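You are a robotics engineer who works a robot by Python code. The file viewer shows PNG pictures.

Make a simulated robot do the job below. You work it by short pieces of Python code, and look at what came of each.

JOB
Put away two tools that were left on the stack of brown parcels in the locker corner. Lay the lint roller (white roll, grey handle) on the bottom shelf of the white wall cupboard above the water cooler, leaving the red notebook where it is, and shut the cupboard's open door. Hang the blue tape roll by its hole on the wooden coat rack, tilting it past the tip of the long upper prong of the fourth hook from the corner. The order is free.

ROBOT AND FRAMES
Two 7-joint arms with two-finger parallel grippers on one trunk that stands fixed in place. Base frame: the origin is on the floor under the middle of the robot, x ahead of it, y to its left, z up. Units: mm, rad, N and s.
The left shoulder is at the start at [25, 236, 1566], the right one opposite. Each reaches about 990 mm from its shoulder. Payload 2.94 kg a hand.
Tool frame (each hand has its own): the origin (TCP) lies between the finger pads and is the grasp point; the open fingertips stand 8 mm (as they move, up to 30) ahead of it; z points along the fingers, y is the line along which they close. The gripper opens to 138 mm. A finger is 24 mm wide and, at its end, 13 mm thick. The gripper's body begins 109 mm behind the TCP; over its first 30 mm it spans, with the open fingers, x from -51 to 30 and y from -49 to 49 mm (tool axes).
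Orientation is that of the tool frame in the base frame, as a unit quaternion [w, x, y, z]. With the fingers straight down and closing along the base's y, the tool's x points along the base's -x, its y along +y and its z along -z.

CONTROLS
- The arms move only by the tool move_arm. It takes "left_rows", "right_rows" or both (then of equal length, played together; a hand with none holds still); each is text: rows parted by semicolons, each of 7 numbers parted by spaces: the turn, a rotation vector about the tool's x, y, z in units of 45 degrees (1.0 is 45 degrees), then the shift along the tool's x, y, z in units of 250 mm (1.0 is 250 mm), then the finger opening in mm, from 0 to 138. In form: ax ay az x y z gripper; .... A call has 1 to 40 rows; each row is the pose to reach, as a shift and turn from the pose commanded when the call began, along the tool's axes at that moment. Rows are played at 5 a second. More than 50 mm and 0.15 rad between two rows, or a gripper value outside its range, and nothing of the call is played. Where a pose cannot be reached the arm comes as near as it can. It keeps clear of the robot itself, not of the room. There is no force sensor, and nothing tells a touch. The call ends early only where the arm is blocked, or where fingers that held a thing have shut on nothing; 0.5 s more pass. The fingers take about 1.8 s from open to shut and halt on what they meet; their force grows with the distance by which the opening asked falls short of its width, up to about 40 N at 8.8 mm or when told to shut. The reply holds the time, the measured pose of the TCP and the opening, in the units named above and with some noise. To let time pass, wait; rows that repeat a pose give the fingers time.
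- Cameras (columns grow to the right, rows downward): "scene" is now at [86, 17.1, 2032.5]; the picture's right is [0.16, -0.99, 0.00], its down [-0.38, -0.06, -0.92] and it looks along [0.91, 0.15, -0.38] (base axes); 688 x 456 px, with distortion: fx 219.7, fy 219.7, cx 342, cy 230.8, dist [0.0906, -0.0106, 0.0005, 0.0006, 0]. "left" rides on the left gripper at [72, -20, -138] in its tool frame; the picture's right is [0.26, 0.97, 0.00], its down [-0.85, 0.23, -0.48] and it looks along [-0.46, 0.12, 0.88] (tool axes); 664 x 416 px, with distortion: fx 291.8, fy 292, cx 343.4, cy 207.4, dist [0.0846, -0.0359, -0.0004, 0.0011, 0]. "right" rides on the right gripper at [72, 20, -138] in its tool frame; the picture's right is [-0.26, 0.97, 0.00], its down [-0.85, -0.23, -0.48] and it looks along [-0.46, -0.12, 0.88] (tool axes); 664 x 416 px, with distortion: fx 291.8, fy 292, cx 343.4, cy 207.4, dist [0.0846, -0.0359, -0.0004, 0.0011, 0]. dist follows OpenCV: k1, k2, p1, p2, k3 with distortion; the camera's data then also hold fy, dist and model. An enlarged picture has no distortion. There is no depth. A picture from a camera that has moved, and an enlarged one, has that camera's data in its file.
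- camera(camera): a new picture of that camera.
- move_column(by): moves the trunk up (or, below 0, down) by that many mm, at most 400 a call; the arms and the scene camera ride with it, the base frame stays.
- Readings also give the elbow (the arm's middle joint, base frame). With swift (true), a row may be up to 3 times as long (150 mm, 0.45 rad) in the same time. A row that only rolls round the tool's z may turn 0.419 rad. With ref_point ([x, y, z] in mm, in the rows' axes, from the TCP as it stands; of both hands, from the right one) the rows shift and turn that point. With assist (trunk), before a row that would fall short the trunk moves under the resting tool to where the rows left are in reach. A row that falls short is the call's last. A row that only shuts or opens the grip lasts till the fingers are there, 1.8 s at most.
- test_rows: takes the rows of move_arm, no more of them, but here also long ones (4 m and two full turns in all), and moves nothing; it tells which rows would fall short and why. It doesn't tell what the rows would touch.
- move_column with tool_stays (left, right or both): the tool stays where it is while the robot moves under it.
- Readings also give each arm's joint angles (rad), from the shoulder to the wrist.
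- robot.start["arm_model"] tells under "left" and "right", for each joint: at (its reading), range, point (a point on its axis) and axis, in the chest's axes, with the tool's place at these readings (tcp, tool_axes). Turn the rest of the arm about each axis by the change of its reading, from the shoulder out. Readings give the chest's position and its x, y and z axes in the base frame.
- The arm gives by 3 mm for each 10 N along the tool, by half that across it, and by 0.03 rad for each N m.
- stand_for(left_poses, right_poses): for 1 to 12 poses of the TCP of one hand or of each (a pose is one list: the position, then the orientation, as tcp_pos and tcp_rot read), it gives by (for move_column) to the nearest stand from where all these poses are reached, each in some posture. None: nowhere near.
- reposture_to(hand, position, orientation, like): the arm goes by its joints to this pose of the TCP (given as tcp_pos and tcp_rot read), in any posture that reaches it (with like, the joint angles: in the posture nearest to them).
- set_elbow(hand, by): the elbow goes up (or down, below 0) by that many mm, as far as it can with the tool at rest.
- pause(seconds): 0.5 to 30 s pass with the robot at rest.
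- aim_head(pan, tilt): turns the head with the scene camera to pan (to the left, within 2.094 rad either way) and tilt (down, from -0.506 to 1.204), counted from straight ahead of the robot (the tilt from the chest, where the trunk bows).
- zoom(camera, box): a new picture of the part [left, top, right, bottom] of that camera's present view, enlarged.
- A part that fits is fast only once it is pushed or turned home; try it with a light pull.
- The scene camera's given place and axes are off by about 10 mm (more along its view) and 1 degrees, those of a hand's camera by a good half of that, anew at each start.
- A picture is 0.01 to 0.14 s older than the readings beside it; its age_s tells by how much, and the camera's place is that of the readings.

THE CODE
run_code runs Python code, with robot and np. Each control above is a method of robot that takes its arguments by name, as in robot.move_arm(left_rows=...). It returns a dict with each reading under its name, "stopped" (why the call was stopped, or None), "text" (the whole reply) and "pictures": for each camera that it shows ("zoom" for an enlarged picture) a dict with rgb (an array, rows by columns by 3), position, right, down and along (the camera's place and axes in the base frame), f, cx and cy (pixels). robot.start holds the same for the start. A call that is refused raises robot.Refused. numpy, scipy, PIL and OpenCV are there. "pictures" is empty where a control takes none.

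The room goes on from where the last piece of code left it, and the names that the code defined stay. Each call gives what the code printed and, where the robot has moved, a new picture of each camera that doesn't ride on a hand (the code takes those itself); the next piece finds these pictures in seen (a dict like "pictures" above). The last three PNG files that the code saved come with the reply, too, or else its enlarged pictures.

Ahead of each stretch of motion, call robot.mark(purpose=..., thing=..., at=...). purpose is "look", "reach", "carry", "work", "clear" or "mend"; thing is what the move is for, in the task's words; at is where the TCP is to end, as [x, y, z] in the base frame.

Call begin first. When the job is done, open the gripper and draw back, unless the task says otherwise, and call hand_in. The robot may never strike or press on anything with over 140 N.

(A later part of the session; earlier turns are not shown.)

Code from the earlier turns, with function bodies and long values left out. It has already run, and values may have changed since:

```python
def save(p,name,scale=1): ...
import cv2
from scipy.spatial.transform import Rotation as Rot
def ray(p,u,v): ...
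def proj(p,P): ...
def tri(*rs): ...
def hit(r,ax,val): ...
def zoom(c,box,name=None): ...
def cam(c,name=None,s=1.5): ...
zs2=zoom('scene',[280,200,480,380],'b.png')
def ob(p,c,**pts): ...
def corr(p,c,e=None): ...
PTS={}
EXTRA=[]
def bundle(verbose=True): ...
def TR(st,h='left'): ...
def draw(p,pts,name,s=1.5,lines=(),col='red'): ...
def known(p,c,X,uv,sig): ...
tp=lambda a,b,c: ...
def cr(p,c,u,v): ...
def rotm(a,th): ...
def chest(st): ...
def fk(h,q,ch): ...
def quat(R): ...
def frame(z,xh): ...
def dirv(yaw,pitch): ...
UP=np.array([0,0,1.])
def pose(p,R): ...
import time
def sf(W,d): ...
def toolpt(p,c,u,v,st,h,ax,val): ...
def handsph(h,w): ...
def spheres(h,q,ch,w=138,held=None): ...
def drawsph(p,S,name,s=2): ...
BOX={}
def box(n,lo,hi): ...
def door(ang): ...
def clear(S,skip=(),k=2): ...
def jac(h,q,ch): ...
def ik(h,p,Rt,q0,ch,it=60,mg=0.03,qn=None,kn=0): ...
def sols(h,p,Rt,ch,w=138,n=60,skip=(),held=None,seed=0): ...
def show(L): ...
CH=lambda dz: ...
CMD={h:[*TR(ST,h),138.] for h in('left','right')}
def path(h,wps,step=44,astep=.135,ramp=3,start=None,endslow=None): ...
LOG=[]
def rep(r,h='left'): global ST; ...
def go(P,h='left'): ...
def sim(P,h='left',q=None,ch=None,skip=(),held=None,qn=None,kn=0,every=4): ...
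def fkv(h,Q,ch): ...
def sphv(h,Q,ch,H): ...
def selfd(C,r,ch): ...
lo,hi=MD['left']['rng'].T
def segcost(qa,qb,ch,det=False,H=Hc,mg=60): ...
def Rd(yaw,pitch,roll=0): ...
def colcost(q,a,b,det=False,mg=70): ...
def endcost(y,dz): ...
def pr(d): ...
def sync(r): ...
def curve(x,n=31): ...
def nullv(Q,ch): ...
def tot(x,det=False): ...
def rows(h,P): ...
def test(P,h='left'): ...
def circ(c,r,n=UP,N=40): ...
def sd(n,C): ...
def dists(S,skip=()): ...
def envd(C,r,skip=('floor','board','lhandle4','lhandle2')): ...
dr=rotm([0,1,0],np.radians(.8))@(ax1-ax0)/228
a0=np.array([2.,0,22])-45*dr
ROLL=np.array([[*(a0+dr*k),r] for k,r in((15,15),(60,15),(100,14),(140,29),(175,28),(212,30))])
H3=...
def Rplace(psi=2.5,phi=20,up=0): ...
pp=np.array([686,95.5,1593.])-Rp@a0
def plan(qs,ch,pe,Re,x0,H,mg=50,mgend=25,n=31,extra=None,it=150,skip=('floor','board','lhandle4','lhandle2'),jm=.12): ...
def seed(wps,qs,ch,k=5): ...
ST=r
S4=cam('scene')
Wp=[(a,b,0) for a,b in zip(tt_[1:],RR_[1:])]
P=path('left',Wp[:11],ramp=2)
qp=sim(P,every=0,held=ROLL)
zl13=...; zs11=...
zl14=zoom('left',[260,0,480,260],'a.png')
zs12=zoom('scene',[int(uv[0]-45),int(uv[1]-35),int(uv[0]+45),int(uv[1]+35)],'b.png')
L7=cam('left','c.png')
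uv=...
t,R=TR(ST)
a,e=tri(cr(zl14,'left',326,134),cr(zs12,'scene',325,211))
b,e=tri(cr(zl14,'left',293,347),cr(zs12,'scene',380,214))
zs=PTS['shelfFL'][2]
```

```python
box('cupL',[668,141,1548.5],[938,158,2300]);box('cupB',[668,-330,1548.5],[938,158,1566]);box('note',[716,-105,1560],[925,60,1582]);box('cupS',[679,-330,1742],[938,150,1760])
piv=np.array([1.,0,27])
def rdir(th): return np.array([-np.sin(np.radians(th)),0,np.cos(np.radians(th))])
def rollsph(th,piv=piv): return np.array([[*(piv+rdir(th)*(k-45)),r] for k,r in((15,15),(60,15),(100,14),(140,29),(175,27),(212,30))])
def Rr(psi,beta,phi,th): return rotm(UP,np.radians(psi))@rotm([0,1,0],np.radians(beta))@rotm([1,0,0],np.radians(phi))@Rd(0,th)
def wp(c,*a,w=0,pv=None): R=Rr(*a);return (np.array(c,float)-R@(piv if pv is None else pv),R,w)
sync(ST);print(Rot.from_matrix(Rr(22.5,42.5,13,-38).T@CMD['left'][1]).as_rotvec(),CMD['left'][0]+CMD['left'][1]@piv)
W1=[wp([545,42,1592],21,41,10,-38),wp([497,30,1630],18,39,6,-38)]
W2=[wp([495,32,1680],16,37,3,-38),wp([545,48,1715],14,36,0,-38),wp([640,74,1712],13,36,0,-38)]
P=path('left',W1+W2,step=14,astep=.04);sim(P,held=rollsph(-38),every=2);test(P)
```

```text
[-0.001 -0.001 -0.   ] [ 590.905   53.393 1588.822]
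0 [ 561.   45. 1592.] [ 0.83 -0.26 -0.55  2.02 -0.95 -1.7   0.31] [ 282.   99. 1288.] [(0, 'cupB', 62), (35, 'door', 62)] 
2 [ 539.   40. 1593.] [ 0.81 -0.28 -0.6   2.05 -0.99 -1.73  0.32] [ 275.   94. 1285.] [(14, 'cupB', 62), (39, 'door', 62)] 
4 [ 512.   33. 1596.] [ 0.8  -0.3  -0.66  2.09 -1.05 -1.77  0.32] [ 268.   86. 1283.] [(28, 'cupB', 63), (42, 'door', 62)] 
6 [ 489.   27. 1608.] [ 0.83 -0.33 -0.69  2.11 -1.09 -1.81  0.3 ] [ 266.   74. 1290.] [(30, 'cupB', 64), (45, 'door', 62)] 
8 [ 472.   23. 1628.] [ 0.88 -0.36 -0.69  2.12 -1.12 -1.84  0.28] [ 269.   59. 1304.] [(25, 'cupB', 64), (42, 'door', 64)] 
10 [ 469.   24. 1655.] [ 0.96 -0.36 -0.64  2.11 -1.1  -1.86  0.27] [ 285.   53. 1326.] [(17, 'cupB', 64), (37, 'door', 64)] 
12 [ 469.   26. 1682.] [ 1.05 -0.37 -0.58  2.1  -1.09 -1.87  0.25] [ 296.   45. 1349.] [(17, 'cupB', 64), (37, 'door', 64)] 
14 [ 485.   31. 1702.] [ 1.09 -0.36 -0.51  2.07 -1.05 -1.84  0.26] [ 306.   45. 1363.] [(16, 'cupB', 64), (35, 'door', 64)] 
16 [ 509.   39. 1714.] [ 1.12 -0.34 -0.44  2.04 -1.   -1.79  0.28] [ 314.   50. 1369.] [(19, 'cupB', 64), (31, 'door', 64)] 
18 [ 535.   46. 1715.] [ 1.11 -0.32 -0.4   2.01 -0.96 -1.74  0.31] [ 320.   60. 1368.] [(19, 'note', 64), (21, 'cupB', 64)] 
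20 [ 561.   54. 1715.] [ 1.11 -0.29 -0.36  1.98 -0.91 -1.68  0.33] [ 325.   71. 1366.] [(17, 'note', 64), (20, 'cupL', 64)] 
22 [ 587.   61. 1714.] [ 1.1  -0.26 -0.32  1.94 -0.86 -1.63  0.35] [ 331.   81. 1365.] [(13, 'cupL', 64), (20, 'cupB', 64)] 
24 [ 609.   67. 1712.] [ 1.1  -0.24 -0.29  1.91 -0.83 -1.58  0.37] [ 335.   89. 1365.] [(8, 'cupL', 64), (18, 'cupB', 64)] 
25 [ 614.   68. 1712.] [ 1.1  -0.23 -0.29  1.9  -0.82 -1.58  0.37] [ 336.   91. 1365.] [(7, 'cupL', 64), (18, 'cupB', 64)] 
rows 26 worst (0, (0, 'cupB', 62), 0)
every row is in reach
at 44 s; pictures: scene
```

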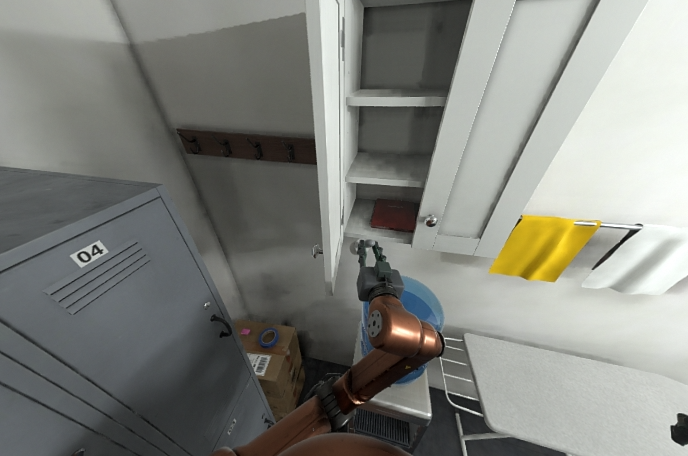

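```python
P=path('left',W1+[wp([490,31,1680],16,38,3,-38),wp([518,42,1715],14,37,0,-38)],step=14,astep=.04);sim(P,held=rollsph(-38),every=0)
if test(P):
    robot.mark(purpose="mend",thing="lint roller, pivoted in the grip",at=P[-1][0].tolist())
    go(P)
    zl15=zoom('left',[260,0,480,260],'a.png')
    uv=proj(corr(S4,'scene'),[680,40,1620])[0];SB=[int(uv[0]-80),int(uv[1]-55),int(uv[0]+60),int(uv[1]+45)]
    zs13=zoom('scene',SB,'b.png');L8=cam('left','c.png')
```

```text
rows 17 worst (0, (0, 'cupB', 62), 0)
every row is in reach
t 48.3 stopped None | tcp [ 492.3   33.5 1715.1] err [ 0.5 -2.  -0.4] rot err [ 0.001 -0.004  0.005] w 29.3 
 q [1.147, -0.349, -0.469, 2.053, -1.021, -1.859, 0.274] elbow [317.2, 41.7, 1376.3] chest [0.7, -1.1, 1524.4] [0.0006, -0.0004, 1.0] [(55, 'door', 39), (76, 'knob', 39)]
at 48 s; pictures: scene, a.png, b.png, c.png
```

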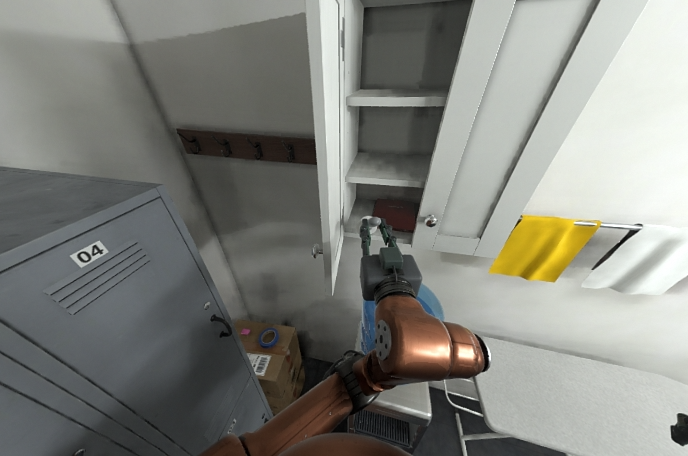

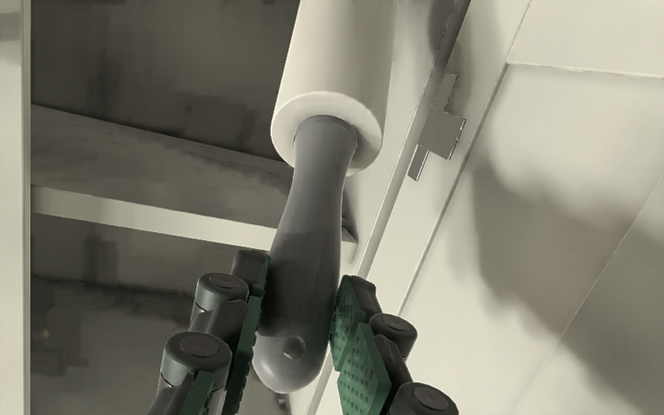

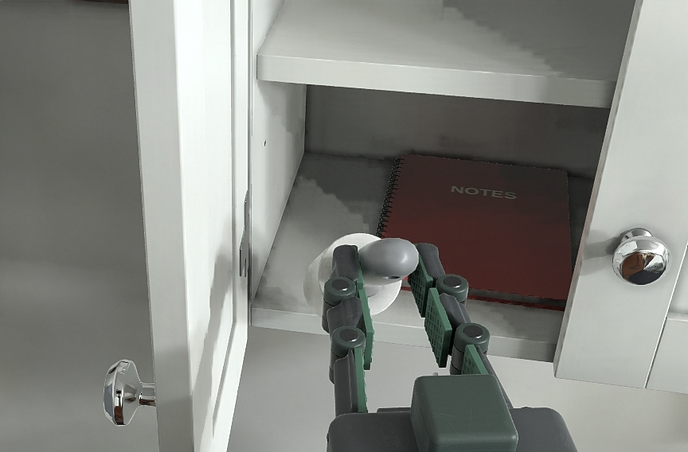

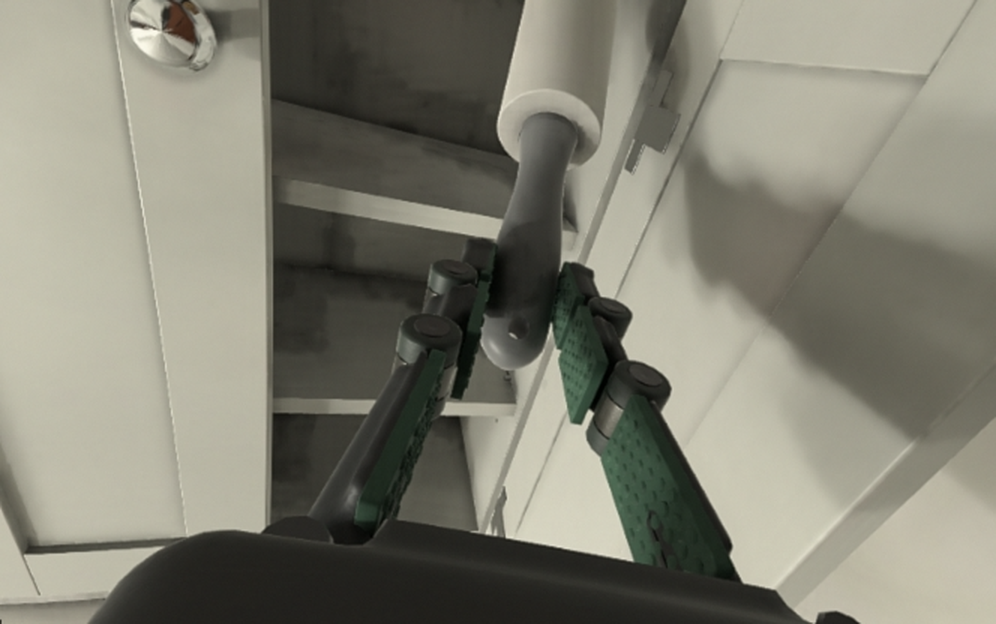

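```python
def rollines(st,th,pv=None,dy=0):
    t,R=TR(st);pv=piv if pv is None else pv;d=rdir(th)+[0,dy,0];d/=np.linalg.norm(d)
    return [circ(t+R@(pv+d*(k-45)),26,R@d) for k in(125,228)]+[np.array([t+R@(pv-45*d),t+R@(pv+183*d)])]
draw(corr(zs13,'scene'),[],'c.png',1.3,rollines(ST,-38))
W=[wp([590,61,1712],13,37,0,-38),wp([638,72,1703],12.5,37,0,-38),wp([632,71,1690],12.5,34,0,-34),wp([614,68,1666],12.5,25,2,-22),wp([610,65,1625],12,10,5,-2),wp([622,67,1594],11.5,0,8,14)]
P=path('left',W,step=14,astep=.04);sim(P,every=3)
if test(P):
    robot.mark(purpose="mend",thing="lint roller, laid flat on the bottom shelf",at=P[-1][0].tolist())
    go(P)
    zl16=zoom('left',[220,40,480,280],'a.png');zs14=zoom('scene',SB,'b.png')
```

```text
0 [ 496.   37. 1716.] [ 1.15 -0.34 -0.45  2.05 -1.01 -1.85  0.27] [ 317.   46. 1378.] [(67, 'door', 39), (87, 'knob', 42)] 
3 [ 532.   47. 1714.] [ 1.13 -0.31 -0.4   2.02 -0.94 -1.78  0.3 ] [ 324.   61. 1372.] [(54, 'door', 53), (74, 'knob', 53)] 
6 [ 572.   57. 1712.] [ 1.11 -0.26 -0.34  1.97 -0.87 -1.69  0.33] [ 331.   77. 1368.] [(43, 'door', 53), (60, 'knob', 53)] 
9 [ 611.   66. 1704.] [ 1.09 -0.22 -0.3   1.92 -0.81 -1.6   0.37] [ 336.   93. 1362.] [(36, 'door', 53), (48, 'cupS', 19)] 
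12 [ 588.   63. 1671.] [ 1.02 -0.26 -0.35  1.99 -0.83 -1.68  0.32] [ 321.   86. 1343.] [(36, 'door', 53), (53, 'knob', 53)] 
15 [ 584.   59. 1630.] [ 0.97 -0.28 -0.38  2.01 -0.83 -1.74  0.27] [ 308.   85. 1327.] [(38, 'door', 53), (57, 'knob', 53)] 
18 [ 595.   60. 1604.] [ 0.96 -0.28 -0.36  1.96 -0.81 -1.79  0.24] [ 306.   83. 1326.] [(41, 'door', 53), (52, 'cupB', 25)] 
19 [ 597.   61. 1601.] [ 0.97 -0.28 -0.36  1.95 -0.81 -1.79  0.24] [ 307.   83. 1327.] [(41, 'door', 53), (49, 'cupB', 25)] 
rows 20 worst (36, (36, 'door', 53), 9)
every row is in reach
t 52.9 stopped None | tcp [ 597.1   58.3 1601.2] err [ 0.3 -2.5 -0.2] rot err [-0.002 -0.006  0.002] w 29.3 
 q [0.979, -0.232, -0.4, 1.955, -0.768, -1.826, 0.297] elbow [317.3, 98.6, 1332.0] chest [0.6, -1.3, 1523.9] [0.0006, -0.0005, 1.0] [(39, 'door', 39), (41, 'cupB', 25)]
at 53 s; pictures: scene, c.png, a.png, b.png
```

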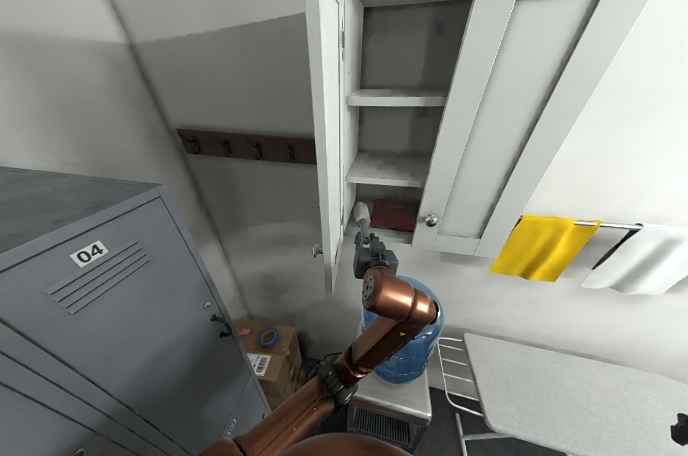

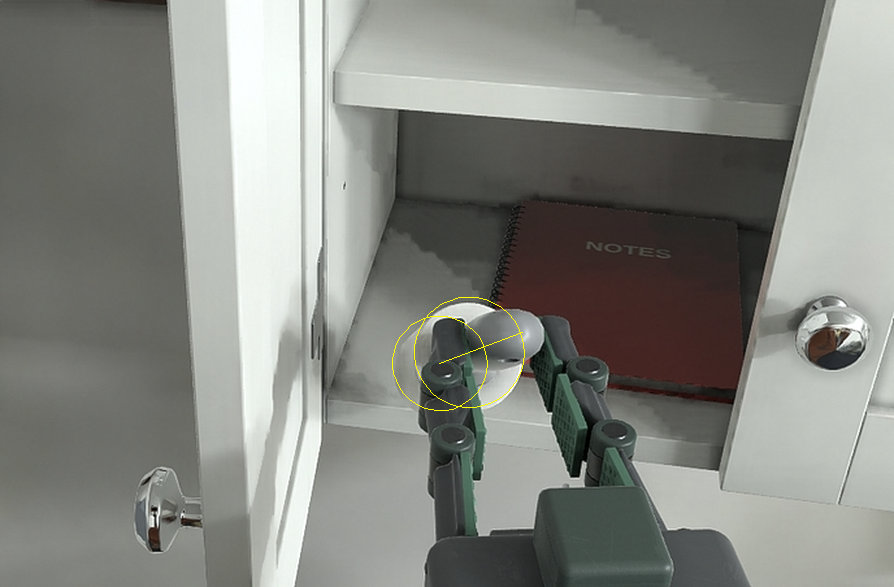

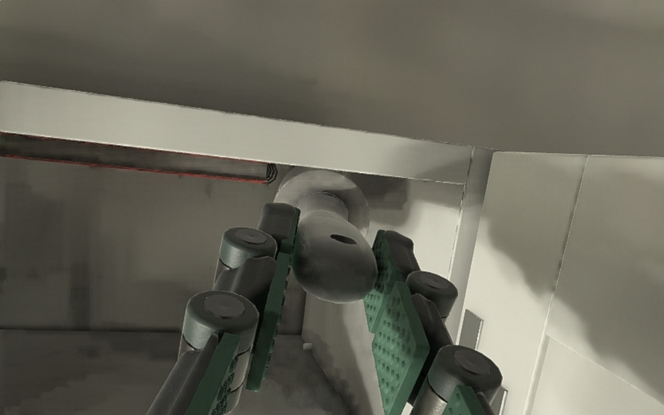

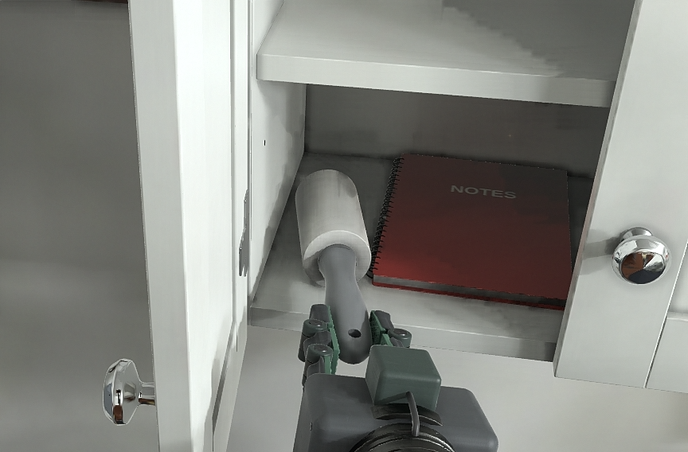

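```python
t,R=TR(ST)
rc,e=tri(cr(zl16,'left',323,214),cr(zs14,'scene',336,259));print('roll near',rc,e,R.T@(rc-t))
ht=hit(cr(zs14,'scene',354.5,333),2,1593+9.5);print('hole top',ht,R.T@(ht-t),'hole under',toolpt(zl16,'left',343,239,ST,'left',1,0))
print('far top',hit(cr(zs14,'scene',327,170),2,1615),'end',hit(cr(zs14,'scene',353,363),2,1590))
print('hole top on y=0',toolpt(zs14,'scene',354.5,333,ST,'left',1,0))
draw(corr(zs14,'scene'),[],'a.png',1.5,rollines(ST,14));draw(corr(zl16,'left'),[],'b.png',1.5,rollines(ST,14))
sync(ST)
W=[wp([665,83,1595],7,0,15,25),wp([700,94,1594.5],4,0,19,32),wp([733,98,1593.5],2.5,0,20,34)]
P=path('left',[(a,b,30) for a,b,_ in W],step=14,astep=.05,start=(*CMD['left'][:2],30));q=sim(P,every=2)
print(clear(spheres('left',q,chest(ST),42),k=6))
```

```text
roll near [ 706.405   83.071 1592.212] [0.1, 0.1] [-17.574   0.891 111.051]
hole top [ 602.382   58.143 1602.5  ] [-2.629 -1.036  4.651] hole under [11.5  0.  10.6]
far top [ 804.844  104.062 1615.   ] end [ 586.127   56.534 1590.   ]
hole top on y=0 [-4.6  0.  -0.2]
0 [ 599.   60. 1602.] [ 0.99 -0.23 -0.39  1.95 -0.76 -1.84  0.28] [ 319.   98. 1332.] [(37, 'door', 39), (39, 'cupB', 25)] 
2 [ 612.   66. 1604.] [ 1.04 -0.22 -0.33  1.91 -0.7  -1.87  0.22] [ 329.   97. 1347.] [(29, 'cupB', 25), (31, 'door', 39)] 
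4 [ 630.   73. 1606.] [ 1.1  -0.21 -0.26  1.85 -0.64 -1.91  0.16] [ 342.   99. 1366.] [(17, 'cupB', 25), (26, 'door', 39)] 
6 [ 650.   80. 1608.] [ 1.16 -0.18 -0.2   1.77 -0.57 -1.94  0.11] [ 354.  102. 1386.] [(12, 'cupB', 25), (20, 'door', 39)] 
8 [ 673.   87. 1609.] [ 1.22 -0.16 -0.14  1.67 -0.52 -1.95  0.08] [ 366.  106. 1407.] [(11, 'cupB', 25), (15, 'note', 19)] 
10 [ 699.   91. 1609.] [ 1.26 -0.13 -0.11  1.58 -0.47 -1.92  0.07] [ 373.  112. 1421.] [(10, 'cupB', 25), (10, 'note', 25)] 
12 [ 711.   92. 1608.] [ 1.27 -0.12 -0.1   1.54 -0.45 -1.89  0.07] [ 376.  114. 1426.] [(7, 'note', 27), (10, 'cupB', 25)] 
rows 13 worst (7, (7, 'note', 27), 12)
[(3, 'note', 27), (6, 'cupL', 39), (8, 'cupB', 25), (14, 'door', 41), (43, 'cupS', 47), (72, 'knob', 18)]
at 53 s; pictures: a.png, b.png
```

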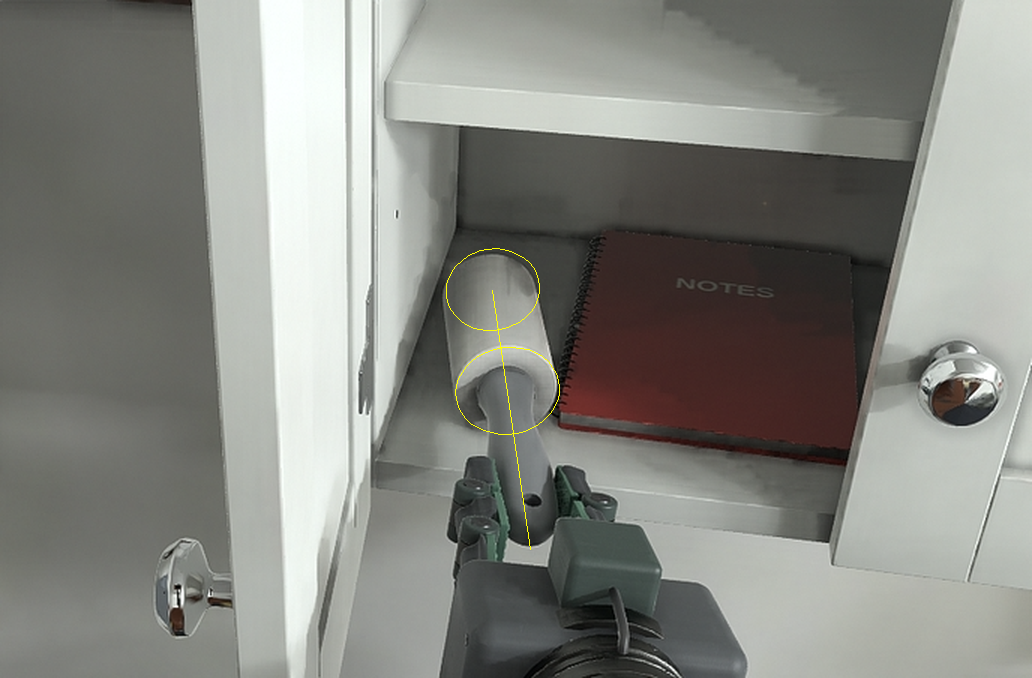

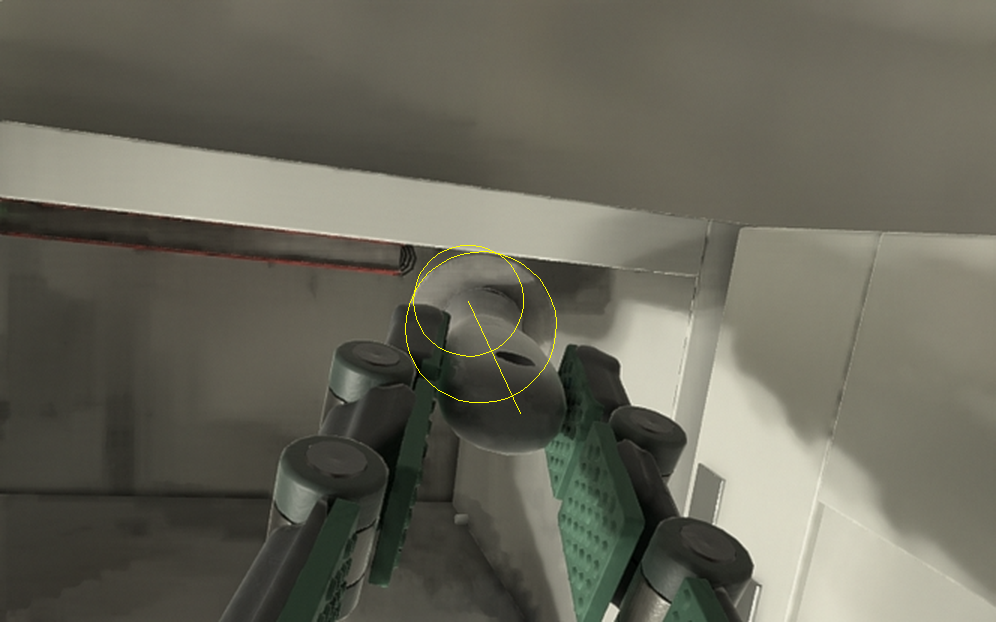

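```python
W=[wp([637,76,1594],8.5,0,12,18),wp([690,92,1594.5],4.5,0,18,28),wp([729,97,1593.5],2.8,0,20,32)]
P=path('left',W,step=16,astep=.055);q=sim([(a,b,30) for a,b,_ in P],every=0)
if test(P):
    robot.mark(purpose="carry",thing="lint roller",at=P[-1][0].tolist())
    go(P)
    zl17=zoom('left',[220,40,480,280],'a.png');zs15=zoom('scene',SB,'b.png')
    t,R=TR(ST);print('pivot',t+R@piv,clear(spheres('left',ST['left_joint angles'],chest(ST),42),k=6))
```

```text
rows 11 worst (8, (8, 'note', 26), 9)
every row is in reach
t 55.7 stopped None | tcp [ 707.6   91.2 1609.6] err [0.7 0.5 1.9] rot err [-0.002 -0.001  0.001] w 29.3 
 q [1.248, -0.127, -0.115, 1.578, -0.466, -1.881, 0.072] elbow [372.3, 116.5, 1418.5] chest [0.7, -1.1, 1523.9] [0.0006, -0.0004, 1.0] [(9, 'note', 26), (11, 'cupB', 25)]
pivot [ 729.695   97.472 1595.371] [(3, 'note', 26), (7, 'cupL', 39), (9, 'cupB', 25), (14, 'door', 41), (52, 'cupS', 47), (65, 'knob', 18)]
at 56 s; pictures: scene, a.png, b.png
```

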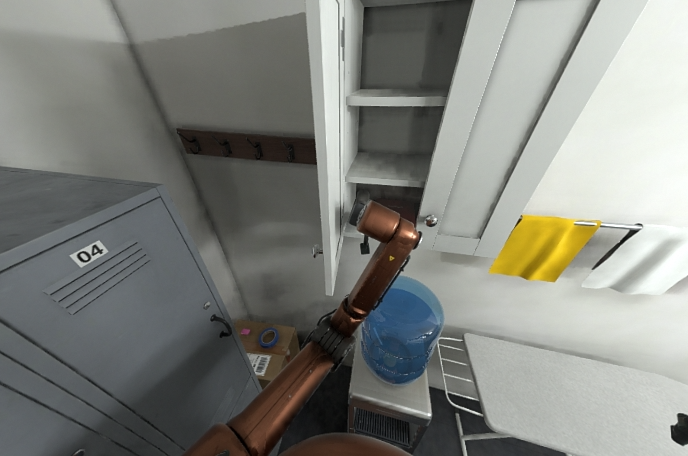

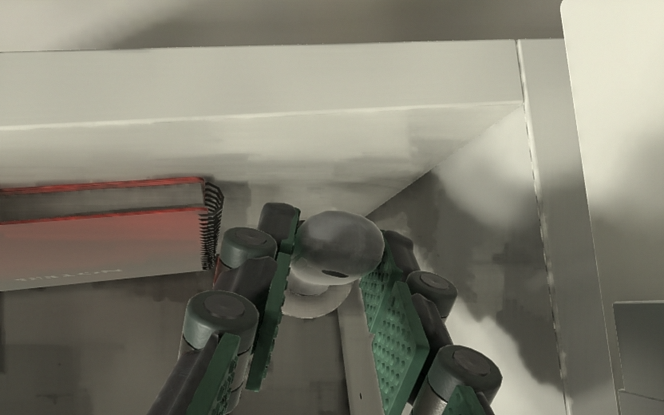

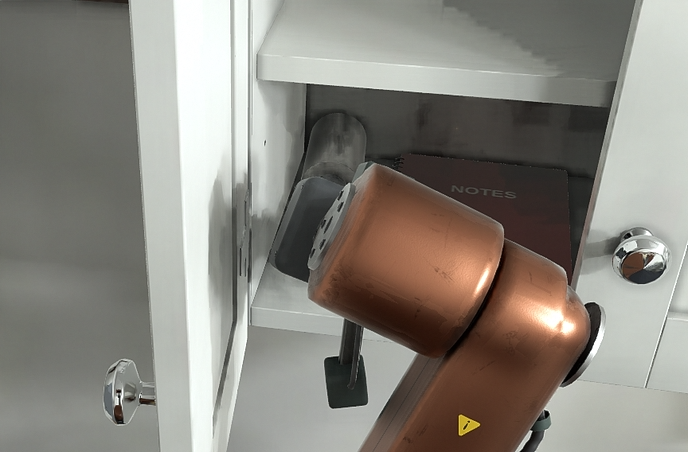

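```python
p0,R0c,_=CMD['left'];p1=p0-[0,0,1.5]
P=[(p1,R0c,0),(p1,R0c,41)]+path('left',[(p1+[-50,-3,8],Rr(2.8,0,20,27),41),(np.array([565,48,1600.]),Rr(10,0,10,6),50)],step=30,astep=.1,ramp=2,start=(p1,R0c,41))
sim(P[1:],every=2)
if test(P):
    robot.mark(purpose="clear",thing="lint roller",at=P[-1][0].tolist())
    go(P)
    zs16=zoom('scene',SB,'b.png');L9=cam('left','a.png')
```

```text
0 [ 707.   91. 1606.] [ 1.24 -0.13 -0.12  1.58 -0.47 -1.88  0.07] [ 372.  115. 1415.] [(2, 'note', 26), (6, 'cupB', 25)] 
2 [ 664.   88. 1614.] [ 1.18 -0.15 -0.17  1.76 -0.52 -1.93  0.03] [ 362.  112. 1394.] [(8, 'door', 39), (12, 'cupL', 39)] 
4 [ 608.   75. 1612.] [ 1.05 -0.19 -0.31  1.97 -0.64 -1.89  0.07] [ 336.  107. 1349.] [(15, 'door', 39), (35, 'cupB', 25)] 
6 [ 572.   53. 1603.] [ 0.9  -0.22 -0.49  2.06 -0.8  -1.78  0.22] [ 305.  108. 1306.] [(31, 'door', 39), (63, 'cupB', 25)] 
7 [ 565.   48. 1600.] [ 0.87 -0.21 -0.53  2.07 -0.84 -1.74  0.28] [ 297.  110. 1296.] [(35, 'door', 39), (68, 'cupB', 25)] 
rows 8 worst (2, (2, 'note', 26), 0)
every row is in reach
t 58.9 stopped None | tcp [ 565.1   48.8 1602.2] err [0.1 0.8 2.2] rot err [-0.002  0.004 -0.005] w 49.8 
 q [0.876, -0.206, -0.536, 2.073, -0.827, -1.761, 0.281] elbow [299.0, 112.2, 1296.8] chest [0.8, -1.1, 1524.4] [0.0006, -0.0004, 1.0] [(36, 'door', 39), (69, 'cupB', 25)]
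at 59 s; pictures: scene, b.png, a.png
```

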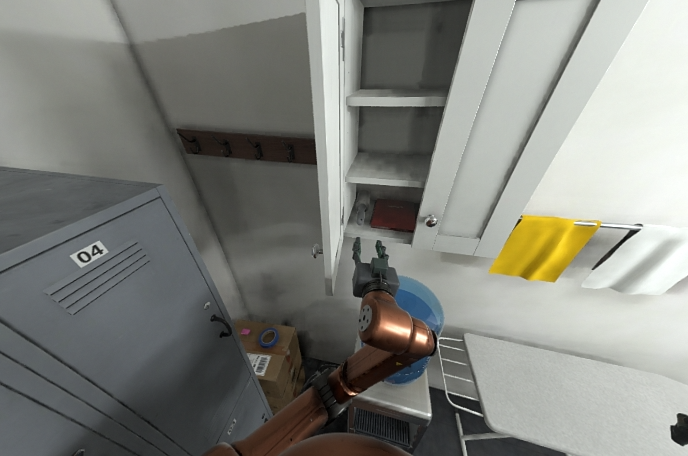

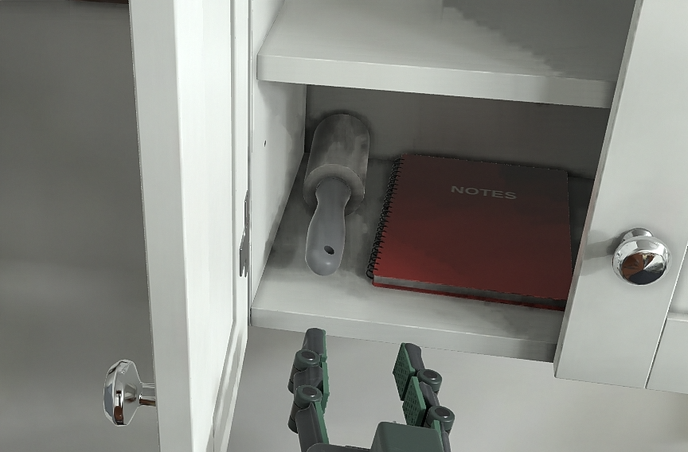

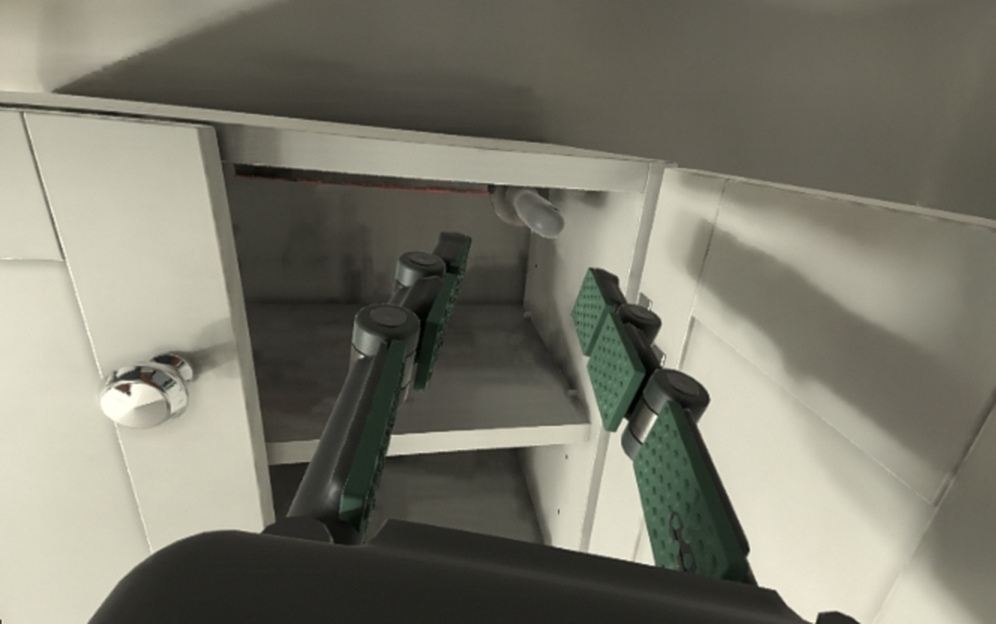

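```python
zs17=zoom('scene',SB,'a.png')
print('handle end',tri(cr(zs16,'scene',323,263),cr(L9,'left',547/1.5,221/1.5)),'diff',np.abs(cv2.blur(zs17['rgb'].astype(float)-zs16['rgb'],(5,5))).max())
HG=np.array([650,157,0.])
def door(ang):
    Rz=rotm(UP,np.radians(-ang))
    BOX['door']=(HG+Rz@np.array([9,-119,1926]),np.array([9,119.5,375.]),Rz);BOX['knob']=(HG+Rz@np.array([-19,-212,1675]),np.array([19,18,18.]),Rz)
door(85);print(BOX['door'][0])
TIP=np.array([(x,g*y,z) for x in(-11,11) for g in(-1,1) for y,z in((4,30),(12,27),(21,-4))],float)
def push(ang,yaw,pitch,gap=0,rad=170,z=1590):
    Rz=rotm(UP,np.radians(-ang));n=Rz[:,0];R=Rd(yaw,pitch);c=HG+Rz@[0,-rad,z]
    p=c-R[:,2]*28;p=p-n*(((TIP@R.T+p-c)@n).max()+gap);return (p,R,0)
Wa=[([505,55,1515],Rd(0,-15),25),([468,125,1485],Rd(-18,-38),5),([464,182,1520],Rd(-30,-48),0),push(85,-32,-50,12)]
Pa=path('left',Wa,ramp=2);qa=sim(Pa,every=1);test(Pa)
Wb=[push(a,np.interp(a,[0,50,85],[-12,-32,-32]),np.interp(a,[0,85],[-18,-50])) for a in(85,70,55,40,25,12,0)]
Pb=path('left',Wb,start=Pa[-1],step=22,ramp=2,endslow=4);qb=sim(Pb,q=qa,skip=('door','knob'),every=2)
for a,(p,R,w) in zip((85,70,55,40,25,12,0),Wb):
    door(a);H=handsph('left',0);print(a,clear(np.c_[H[:,:3]@R.T+p,H[:,3]],k=3))
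door(85)
```

```text
handle end (array([ 699.935,   92.599, 1591.872]), [0.4, 0.4]) diff 1.76
[ 532.237  137.663 1926.   ]
0 [ 555.   48. 1585.] [ 0.78 -0.18 -0.6   2.13 -0.85 -1.69  0.34] [ 283.  129. 1273.] [(36, 'door', 39), (69, 'knob', 47)] 
1 [ 537.   49. 1557.] [ 0.62 -0.1  -0.72  2.21 -0.9  -1.53  0.47] [ 247.  167. 1230.] [(32, 'door', 53), (84, 'knob', 47)] 
2 [ 520.   52. 1533.] [ 0.47  0.   -0.8   2.26 -0.97 -1.36  0.63] [ 210.  211. 1199.] [(32, 'door', 47), (74, 'bottle', 55)] 
3 [ 506.   55. 1516.] [ 0.36  0.11 -0.84  2.28 -1.05 -1.18  0.81] [ 176.  256. 1181.] [(43, 'door', 47), (66, 'bottle', 55)] 
4 [ 494.   63. 1505.] [ 0.27  0.22 -0.84  2.28 -1.15 -1.01  1.02] [ 147.  302. 1174.] [(48, 'door', 33), (68, 'bottle', 55)] 
5 [ 483.   79. 1495.] [ 0.19  0.36 -0.79  2.27 -1.29 -0.83  1.29] [ 119.  354. 1177.] [(47, 'door', 31), (51, 'lhandle3', 7)] 
6 [ 474.   99. 1488.] [ 0.13  0.49 -0.7   2.24 -1.49 -0.69  1.63] [  96.  405. 1191.] [(10, 'lhandle3', 5), (14, 'locker', 7)] 
7 [ 468.  122. 1485.] [ 0.12  0.65 -0.63  2.2  -1.71 -0.66  2.04] [  90.  456. 1220.] [(-39, 'lhandle3', 5), (-37, 'locker', 7)] 
8 [ 466.  149. 1491.] [ 0.14  0.81 -0.6   2.17 -1.86 -0.73  2.4 ] [  96.  505. 1261.] [(-84, 'locker', 7), (-81, 'lhandle3', 5)] 
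9 [ 465.  177. 1509.] [ 0.18  0.96 -0.57  2.14 -1.94 -0.82  2.67] [ 104.  541. 1305.] [(-118, 'locker', 7), (-62, 'lhandle3', 4)] 
10 [ 463.  181. 1548.] [ 0.23  1.   -0.53  2.16 -1.92 -0.81  2.74] [ 119.  549. 1322.] [(-126, 'locker', 7), (-68, 'lhandle3', 4)] 
11 [ 463.  178. 1569.] [ 0.25  0.99 -0.51  2.18 -1.87 -0.77  2.71] [ 126.  548. 1323.] [(-125, 'locker', 7), (-67, 'lhandle3', 4)] 
rows 12 worst (-126, (-126, 'locker', 7), 10)
every row is in reach
0 [ 464.  168. 1569.] [ 0.27  0.96 -0.53  2.18 -1.87 -0.76  2.68] [ 133.  540. 1315.] [(-117, 'locker', 7), (-61, 'lhandle3', 4)] 
2 [ 468.  127. 1570.] [ 0.29  0.85 -0.55  2.22 -1.74 -0.61  2.46] [ 148.  510. 1286.] [(-89, 'locker', 7), (-55, 'lhandle3', 5)] 
4 [ 482.   88. 1572.] [ 0.33  0.71 -0.58  2.23 -1.53 -0.49  2.14] [ 167.  469. 1256.] [(-49, 'locker', 7), (-39, 'lhandle3', 5)] 
6 [ 504.   54. 1574.] [ 0.42  0.59 -0.68  2.23 -1.2  -0.55  1.7 ] [ 199.  428. 1244.] [(-7, 'locker', 7), (4, 'lhandle3', 5)] 
8 [ 533.   26. 1576.] [ 0.56  0.54 -0.79  2.21 -0.98 -0.76  1.44] [ 246.  398. 1259.] [(24, 'locker', 7), (47, 'lhandle3', 4)] 
10 [ 568.    5. 1578.] [ 0.68  0.46 -0.84  2.15 -0.84 -0.95  1.28] [ 285.  362. 1274.] [(46, 'bottle', 55), (52, 'lhandle', 7)] 
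12 [ 603.   -5. 1580.] [ 0.77  0.39 -0.84  2.07 -0.75 -1.07  1.19] [ 311.  332. 1289.] [(38, 'cupB', 37), (51, 'bottle', 16)] 
14 [ 618.   -7. 1581.] [ 0.8   0.37 -0.84  2.04 -0.71 -1.12  1.16] [ 320.  320. 1296.] [(24, 'cupB', 37), (47, 'bottle', 16)] 
rows 15 worst (-117, (-117, 'locker', 7), 0)
85 [(1, 'door', 6), (62, 'knob', 0), (130, 'bottle', 36)]
70 [(2, 'door', 6), (61, 'knob', 0), (108, 'bottle', 36)]
55 [(2, 'door', 6), (61, 'knob', 0), (84, 'bottle', 36)]
40 [(2, 'door', 6), (60, 'bottle', 36), (60, 'knob', 0)]
25 [(2, 'door', 6), (46, 'bottle', 36), (60, 'knob', 0)]
12 [(2, 'door', 18), (50, 'bottle', 36), (56, 'cupB', 18)]
0 [(1, 'door', 18), (24, 'cupB', 18), (56, 'rdoor', 6)]
at 59 s; pictures: scene, a.png
```

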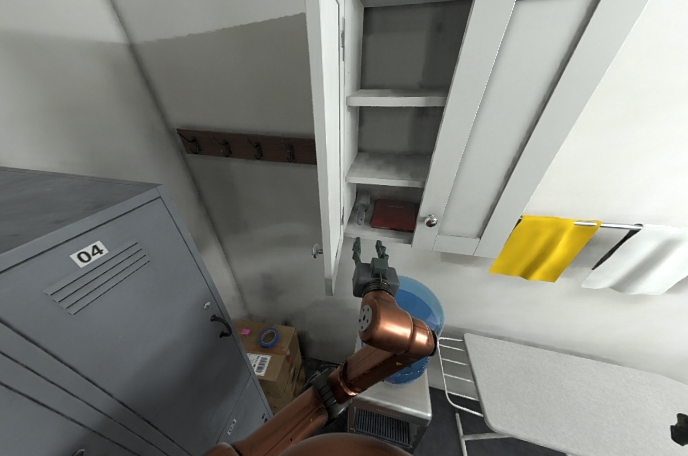

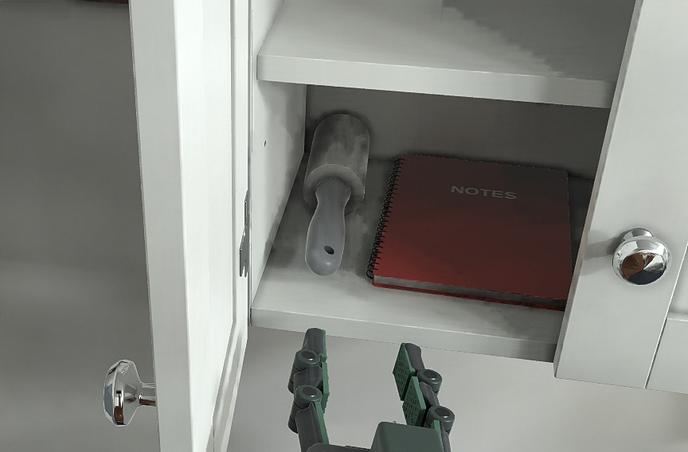

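```python
def simq(P,q,ch):
    Q=[];em=0
    for p,R,w in P: q,e=ik('left',p,R,q,ch);Q.append(q);em=max(em,e)
    return np.array(Q),em
def armclear(Q,ch):
    C,r,t,R=sphv('left',Q,ch,H3[:9]);return envd(C[:,:19],r[:19],('floor','board')).min().round(),selfd(C,r,ch).min().round(),(sd('bottle',C)-r).min().round(),np.minimum(Q-lo,hi-Q).min().round(2)
def doorplan(y0,p0_,y1,p1_,rad):
    e=push(85,y0,p0_,12,rad,1600)
    Wa=[([520,58,1510],Rd(8,-12),25),([e[0][0]+5,125,1484],Rd(y0+2,p0_*.8),5),([e[0][0]-4,e[0][1]+4,1515],Rd(y0,p0_),0),e]
    Pa=path('left',Wa,ramp=2)
    Wb=[push(a,np.interp(a,[0,85],[y1,y0]),np.interp(a,[0,85],[p1_,p0_]),0,np.interp(a,[0,85],[175,rad]),np.interp(a,[0,85],[1590,1600])) for a in(85,70,55,40,25,12,0)]
    return Pa,path('left',Wb,start=Pa[-1],step=22,ramp=2,endslow=4),Wb
for args in[(0,-45,0,-15,160),(8,-45,0,-15,160),(-8,-40,0,-15,150),(0,-38,0,-10,150),(-15,-30,0,-10,150),(-15,-15,0,-10,140)]:
    Pa,Pb,Wb=doorplan(*args);Q,e=simq(Pa+Pb,np.array(ST['left_joint angles']),chest(ST))
    cl=[]
    for a,(p,R,w) in zip((85,70,55,40,25,12,0),Wb):
        door(a);H=handsph('left',0)[24:];cl.append(clear(np.c_[H[:,:3]@R.T+p,H[:,3]],k=1)[0][0])
    door(85);print(args,round(e,4),armclear(Q,chest(ST)),'body',cl,Q[-1].round(2))
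```

```text
(0, -45, 0, -15, 160) 0.0001 (np.float64(-55.0), np.float64(32.0), np.float64(50.0), np.float64(0.23)) body [47, 56, 69, 57, 51, 59, 68] [ 0.73  0.02 -0.71  1.91 -0.9  -1.19  0.89]
(8, -45, 0, -15, 160) 0.0001 (np.float64(-33.0), np.float64(31.0), np.float64(48.0), np.float64(0.22)) body [44, 53, 64, 54, 51, 59, 68] [ 0.71 -0.01 -0.69  1.91 -0.91 -1.17  0.87]
(-8, -40, 0, -15, 150) 0.0001 (np.float64(-69.0), np.float64(32.0), np.float64(51.0), np.float64(0.16)) body [43, 55, 72, 66, 56, 60, 68] [ 0.77  0.07 -0.75  1.92 -0.87 -1.24  0.94]
(0, -38, 0, -10, 150) 0.0001 (np.float64(-44.0), np.float64(32.0), np.float64(50.0), np.float64(0.15)) body [39, 49, 66, 74, 67, 72, 82] [ 0.78  0.01 -0.7   1.94 -0.8  -1.31  0.82]
(-15, -30, 0, -10, 150) 0.0195 (np.float64(-101.0), np.float64(32.0), np.float64(53.0), np.float64(0.03)) body [44, 61, 79, 91, 76, 75, 82] [ 0.81  0.05 -0.73  1.95 -0.77 -1.35  0.86]
(-15, -15, 0, -10, 140) 0.7933 (np.float64(-166.0), np.float64(-101.0), np.float64(49.0), np.float64(0.0)) body [41, 61, 81, 95, 90, 81, 82] [ 0.57 -0.4  -0.47  1.91 -0.95 -0.97  0.47]
at 59 s; pictures: none, as the robot has not moved
```

```python
def colsim(q,p,R,z0,z1,stays):
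    for z in np.linspace(z0,z1,12): q,e=ik('left',p+[0,0,0 if stays else z-z0],R,q,CH(z))
    return q
def doorplan(y0,p0_,y1,p1_,rad,start=None,first=True):
    e=push(85,y0,p0_,12,rad,1595)
    Wa=([([535,58,1505],Rd(10,-5),25)] if first else [])+[([e[0][0]+12,125,1478],Rd(y0+4,p0_*.7),5),([e[0][0]-2,e[0][1]+6,1510],Rd(y0,p0_),0),e]
    Pa=path('left',Wa,ramp=2,start=start)
    Wb=[push(a,np.interp(a,[0,85],[y1,y0]),np.interp(a,[0,85],[p1_,p0_]),0,np.interp(a,[0,85],[175,rad]),np.interp(a,[0,85],[1590,1595])) for a in(85,70,55,40,25,12,0)]
    return Pa,path('left',Wb,start=Pa[-1],step=22,ramp=2,endslow=4),Wb
qc=np.array(ST['left_joint angles']);pc,Rc,_=CMD['left']
for dz,stays in((-115,False),(-250,True)):
    q=colsim(qc,pc,Rc,0,dz,stays);print(dz,q.round(2));st=(pc+[0,0,0 if stays else dz],Rc,50)
    for args in[(0,-45,0,-15,160),(0,-35,0,-15,150),(-8,-35,0,-15,150),(-5,-28,0,-10,150),(-12,-22,0,-10,150)]:
        Pa,Pb,Wb=doorplan(*args,start=st,first=stays);Q,e=simq(Pa+Pb,q,CH(dz))
        hc=min(clear(spheres('left',qq,CH(dz),pp_[2])[19:],k=1)[0] for qq,pp_ in zip(Q,Pa))
        cl=[]
        for a,(p,R,w) in zip((85,70,55),Wb):
            door(a);H=handsph('left',0)[24:];cl.append(clear(np.c_[H[:,:3]@R.T+p,H[:,3]],k=1)[0][0])
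        door(85);a1=armclear(Q[:len(Pa)],CH(dz));door(0);a2=armclear(Q[len(Pa):],CH(dz));door(85)
        print(args,round(e,4),np.array(a1),np.array(a2),hc,'body',cl,Q[-1].round(2))
```

```text
-115 [ 0.87 -0.2  -0.54  2.07 -0.83 -1.75  0.29]
(0, -45, 0, -15, 160) 0.0002 [11.   34.   41.    0.11] [38.   67.   38.    0.12] (10, 'door', 8) body [50, 59, 70] [ 1.   -0.03 -0.57  1.91 -0.72 -1.34  0.71]
(0, -35, 0, -15, 150) 0.0317 [43.   33.   42.    0.04] [38.   62.   38.    0.04] (7, 'door', 5) body [41, 51, 68] [ 1.   -0.02 -0.58  1.91 -0.71 -1.35  0.72]
(-8, -35, 0, -15, 150) 0.0459 [-59.   -21.    43.     0.03] [-32.    69.    38.     0.03] (8, 'door', 8) body [45, 57, 74] [ 1.01  0.01 -0.6   1.92 -0.7  -1.37  0.74]
(-5, -28, 0, -10, 150) 0.3636 [ 69.   -34.    44.     0.08] [ 59. -29.  59.   0.] (41, 'door', 28) body [41, 54, 73] [ 0.94 -0.4  -0.32  1.88 -0.82 -1.21  0.35]
(-12, -22, 0, -10, 150) 0.9109 [-157.  -84.   46.    0.] [-128.   95.  116.    0.] (28, 'door', 6) body [44, 61, 80] [-0.73  2.57  1.02  2.23  0.4  -1.44  2.27]
-250 [ 1.61 -0.18 -0.1   1.72 -0.64 -1.94  0.11]
(0, -45, 0, -15, 160) 0.0002 [40.   38.   40.    0.06] [19.   64.   19.    0.11] (10, 'door', 8) body [50, 59, 70] [ 1.32 -0.09 -0.35  1.78 -0.58 -1.43  0.54]
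(0, -35, 0, -15, 150) 0.1262 [40.   38.   40.    0.05] [19.   69.   19.    0.07] (8, 'door', 5) body [41, 51, 68] [ 1.33 -0.05 -0.38  1.79 -0.55 -1.45  0.57]
(-8, -35, 0, -15, 150) 0.1533 [-20.     3.    40.     0.03] [20.   80.   20.    0.03] (8, 'door', 8) body [45, 57, 74] [ 1.36  0.07 -0.48  1.81 -0.47 -1.51  0.69]
(-5, -28, 0, -10, 150) 0.2111 [40. -1. 40.  0.] [36. 11. 36.  0.] (13, 'door', 5) body [41, 54, 73] [ 1.37 -0.37 -0.08  1.73 -0.72 -1.37  0.27]
(-12, -22, 0, -10, 150) 0.623 [39.  8. 39.  0.] [35. 13. 35.  0.] (-9, 'door', 8) body [44, 61, 80] [ 1.37 -0.36 -0.08  1.73 -0.71 -1.38  0.27]
at 59 s; pictures: none, as the robot has not moved
```

```python
def Rq(yaw,pitch,lean): return rotm(np.array([1.,0,0]),np.radians(lean))@Rd(yaw,pitch)
def push(ang,R,gap=0,rad=170,z=1592):
    Rz=rotm(UP,np.radians(-ang));n=Rz[:,0];c=HG+Rz@[0,-rad,z]
    p=c-R[:,2]*28;p=p-n*(((TIP@R.T+p-c)@n).max()+gap);return (p,R,0)
ANG=(85,70,55,40,25,12,0)
def doorplan(x,start=None):
    y0,p0_,l0,rad,y1,p1_,ym,pm,xm=x
    e=push(85,Rq(y0,p0_,l0),12,rad,1604)
    Wa=[([xm+15,62,1512],Rd(12,-12),25),([xm,125,1484],Rq(ym,pm,l0/2),5),([e[0][0],e[0][1]+10,1515],Rq(y0,p0_,l0),0),e]
    Pa=path('left',Wa,ramp=2,start=start);I=lambda a,u,v:np.interp(a,[0,85],[u,v])
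    Wb=[push(a,Rq(I(a,y1,y0),np.interp(a,[0,40,85],[p1_,p1_*.7+p0_*.3,p0_]),I(a,0,l0)),0,I(a,170,rad),I(a,1592,1604)) for a in ANG]
    return Pa,path('left',Wb,start=Pa[-1],step=22,ramp=2,endslow=4),Wb
H0=handsph('left',0)
def score(x,det=False):
    Pa,Pb,Wb=doorplan(x);Q,e=simq(Pa+Pb,qc,chest(ST));door(85)
    C,r,t,R=sphv('left',Q,chest(ST),H0);n=len(Pa)
    arm=envd(C[:,:19],r[:19],('floor','board','door','knob')).min();sf_=selfd(C,r,chest(ST)).min();bt=(sd('bottle',C)-r).min()
    ap=envd(C[:n-3],r,('floor','board')).min();jl=np.minimum(Q-lo,hi-Q).min();cl=[]
    for a,(p,R,w) in zip(ANG,Wb): door(a);cl.append((sd('door',H0[24:,:3]@R.T+p)-H0[24:,3]).min())
    door(85);v=np.array([arm/1.5,sf_*2,bt,ap*1.6,min(cl)*1.5,jl*350,100-e*1e4,120-300*np.abs(np.diff(Q,axis=0)).max()])
    return (v.round(),len(Q)) if det else v.min()+.02*v.clip(0,70).sum()-.3*len(Q)
L_=np.array([-10,-80,0,140,-10,-30,0,-60,490]);U_=np.array([35,-35,35,185,20,0,35,-15,560])
rs=np.random.RandomState(0);t0=time.time();B=[]
while time.time()-t0<25:
    x=rs.uniform(L_,U_);B.append((score(x),x))
while time.time()-t0<55:
    B.sort(key=lambda b:-b[0]);x=np.clip(B[rs.randint(3)][1]+rs.randn(9)*(U_-L_)*.1,L_,U_);B.append((score(x),x))
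B.sort(key=lambda b:-b[0])
for s_,x in B[:4]:print(round(s_),x.round(),score(x,1))
xd=B[0][1];Pa,Pb,Wb=doorplan(xd);qa=sim(Pa,every=2);sim(Pb,q=qa,every=2,skip=('door','knob'));test(Pa+Pb)
```

```text
49 [ 35. -35.   0. 182. -10. -15.  17. -15. 506.] (array([48., 64., 49., 64., 67., 79., 99., 54.]), 27)
49 [ 35. -35.   0. 180. -10. -14.  17. -15. 503.] (array([47., 63., 52., 64., 66., 79., 99., 53.]), 27)
49 [ 35. -35.   0. 179.  -9. -15.  17. -15. 501.] (array([47., 65., 53., 64., 65., 79., 99., 54.]), 27)
49 [ 35. -35.   0. 172.  -9. -10.  21. -17. 495.] (array([ 47.,  56.,  53.,  62.,  59.,  78., 100.,  59.]), 26)
0 [ 558.   48. 1586.] [ 0.79 -0.18 -0.6   2.11 -0.87 -1.68  0.36] [ 285.  129. 1275.] [(36, 'door', 39), (71, 'knob', 47)] 
2 [ 527.   57. 1525.] [ 0.49 -0.   -0.81  2.15 -1.12 -1.39  0.75] [ 214.  207. 1201.] [(38, 'door', 33), (51, 'bottle', 55)] 
4 [ 507.  122. 1484.] [ 0.33  0.17 -0.82  2.2  -1.26 -1.32  0.94] [ 166.  279. 1178.] [(48, 'door', 31), (68, 'bottle', 55)] 
6 [ 473.  163. 1492.] [ 0.28  0.26 -0.82  2.16 -1.52 -1.35  1.06] [ 150.  315. 1177.] [(43, 'door', 19), (84, 'lhandle3', 7)] 
8 [ 446.  184. 1526.] [ 0.31  0.3  -0.79  2.15 -1.67 -1.38  1.07] [ 162.  329. 1185.] [(28, 'door', 21), (71, 'lhandle3', 7)] 
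10 [ 446.  174. 1588.] [ 0.42  0.2  -0.74  2.21 -1.6  -1.34  0.86] [ 203.  290. 1196.] [(-8, 'door', 23), (45, 'knob', 19)] 
rows 11 worst (-8, (-8, 'door', 23), 10)
0 [ 447.  164. 1588.] [ 0.44  0.18 -0.76  2.18 -1.61 -1.35  0.86] [ 206.  281. 1197.] [(86, 'bottle', 16), (116, 'lhandle3', 4)] 
2 [ 449.  123. 1588.] [ 0.46  0.09 -0.81  2.17 -1.58 -1.35  0.82] [ 210.  244. 1197.] [(95, 'bottle', 16), (139, 'lhandle3', 3)] 
4 [ 459.   83. 1588.] [ 0.48  0.01 -0.85  2.15 -1.5  -1.34  0.79] [ 212.  212. 1200.] [(89, 'bottle', 55), (151, 'lhandle3', 2)] 
6 [ 480.   47. 1588.] [ 0.51 -0.06 -0.85  2.12 -1.39 -1.32  0.78] [ 217.  186. 1207.] [(81, 'bottle', 55), (159, 'cupB', 25)] 
8 [ 510.   19. 1588.] [ 0.54 -0.09 -0.81  2.1  -1.24 -1.27  0.76] [ 225.  173. 1214.] [(75, 'bottle', 55), (130, 'cupB', 25)] 
10 [ 547.    0. 1587.] [ 0.58 -0.07 -0.75  2.07 -1.07 -1.19  0.77] [ 238.  179. 1221.] [(67, 'bottle', 55), (94, 'cupB', 25)] 
12 [ 587.   -8. 1586.] [ 0.62 -0.02 -0.68  2.05 -0.87 -1.1   0.76] [ 255.  194. 1230.] [(54, 'cupB', 37), (68, 'bottle', 55)] 
14 [ 613.   -8. 1585.] [ 0.64  0.02 -0.63  2.04 -0.73 -1.04  0.75] [ 267.  211. 1237.] [(30, 'cupB', 37), (57, 'rdoor', 25)] 
15 [ 618.   -8. 1585.] [ 0.65  0.03 -0.62  2.03 -0.7  -1.02  0.75] [ 269.  214. 1238.] [(26, 'cupB', 37), (55, 'rdoor', 25)] 
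rows 16 worst (26, (26, 'cupB', 37), 15)
every row is in reach
at 59 s; pictures: scene
```

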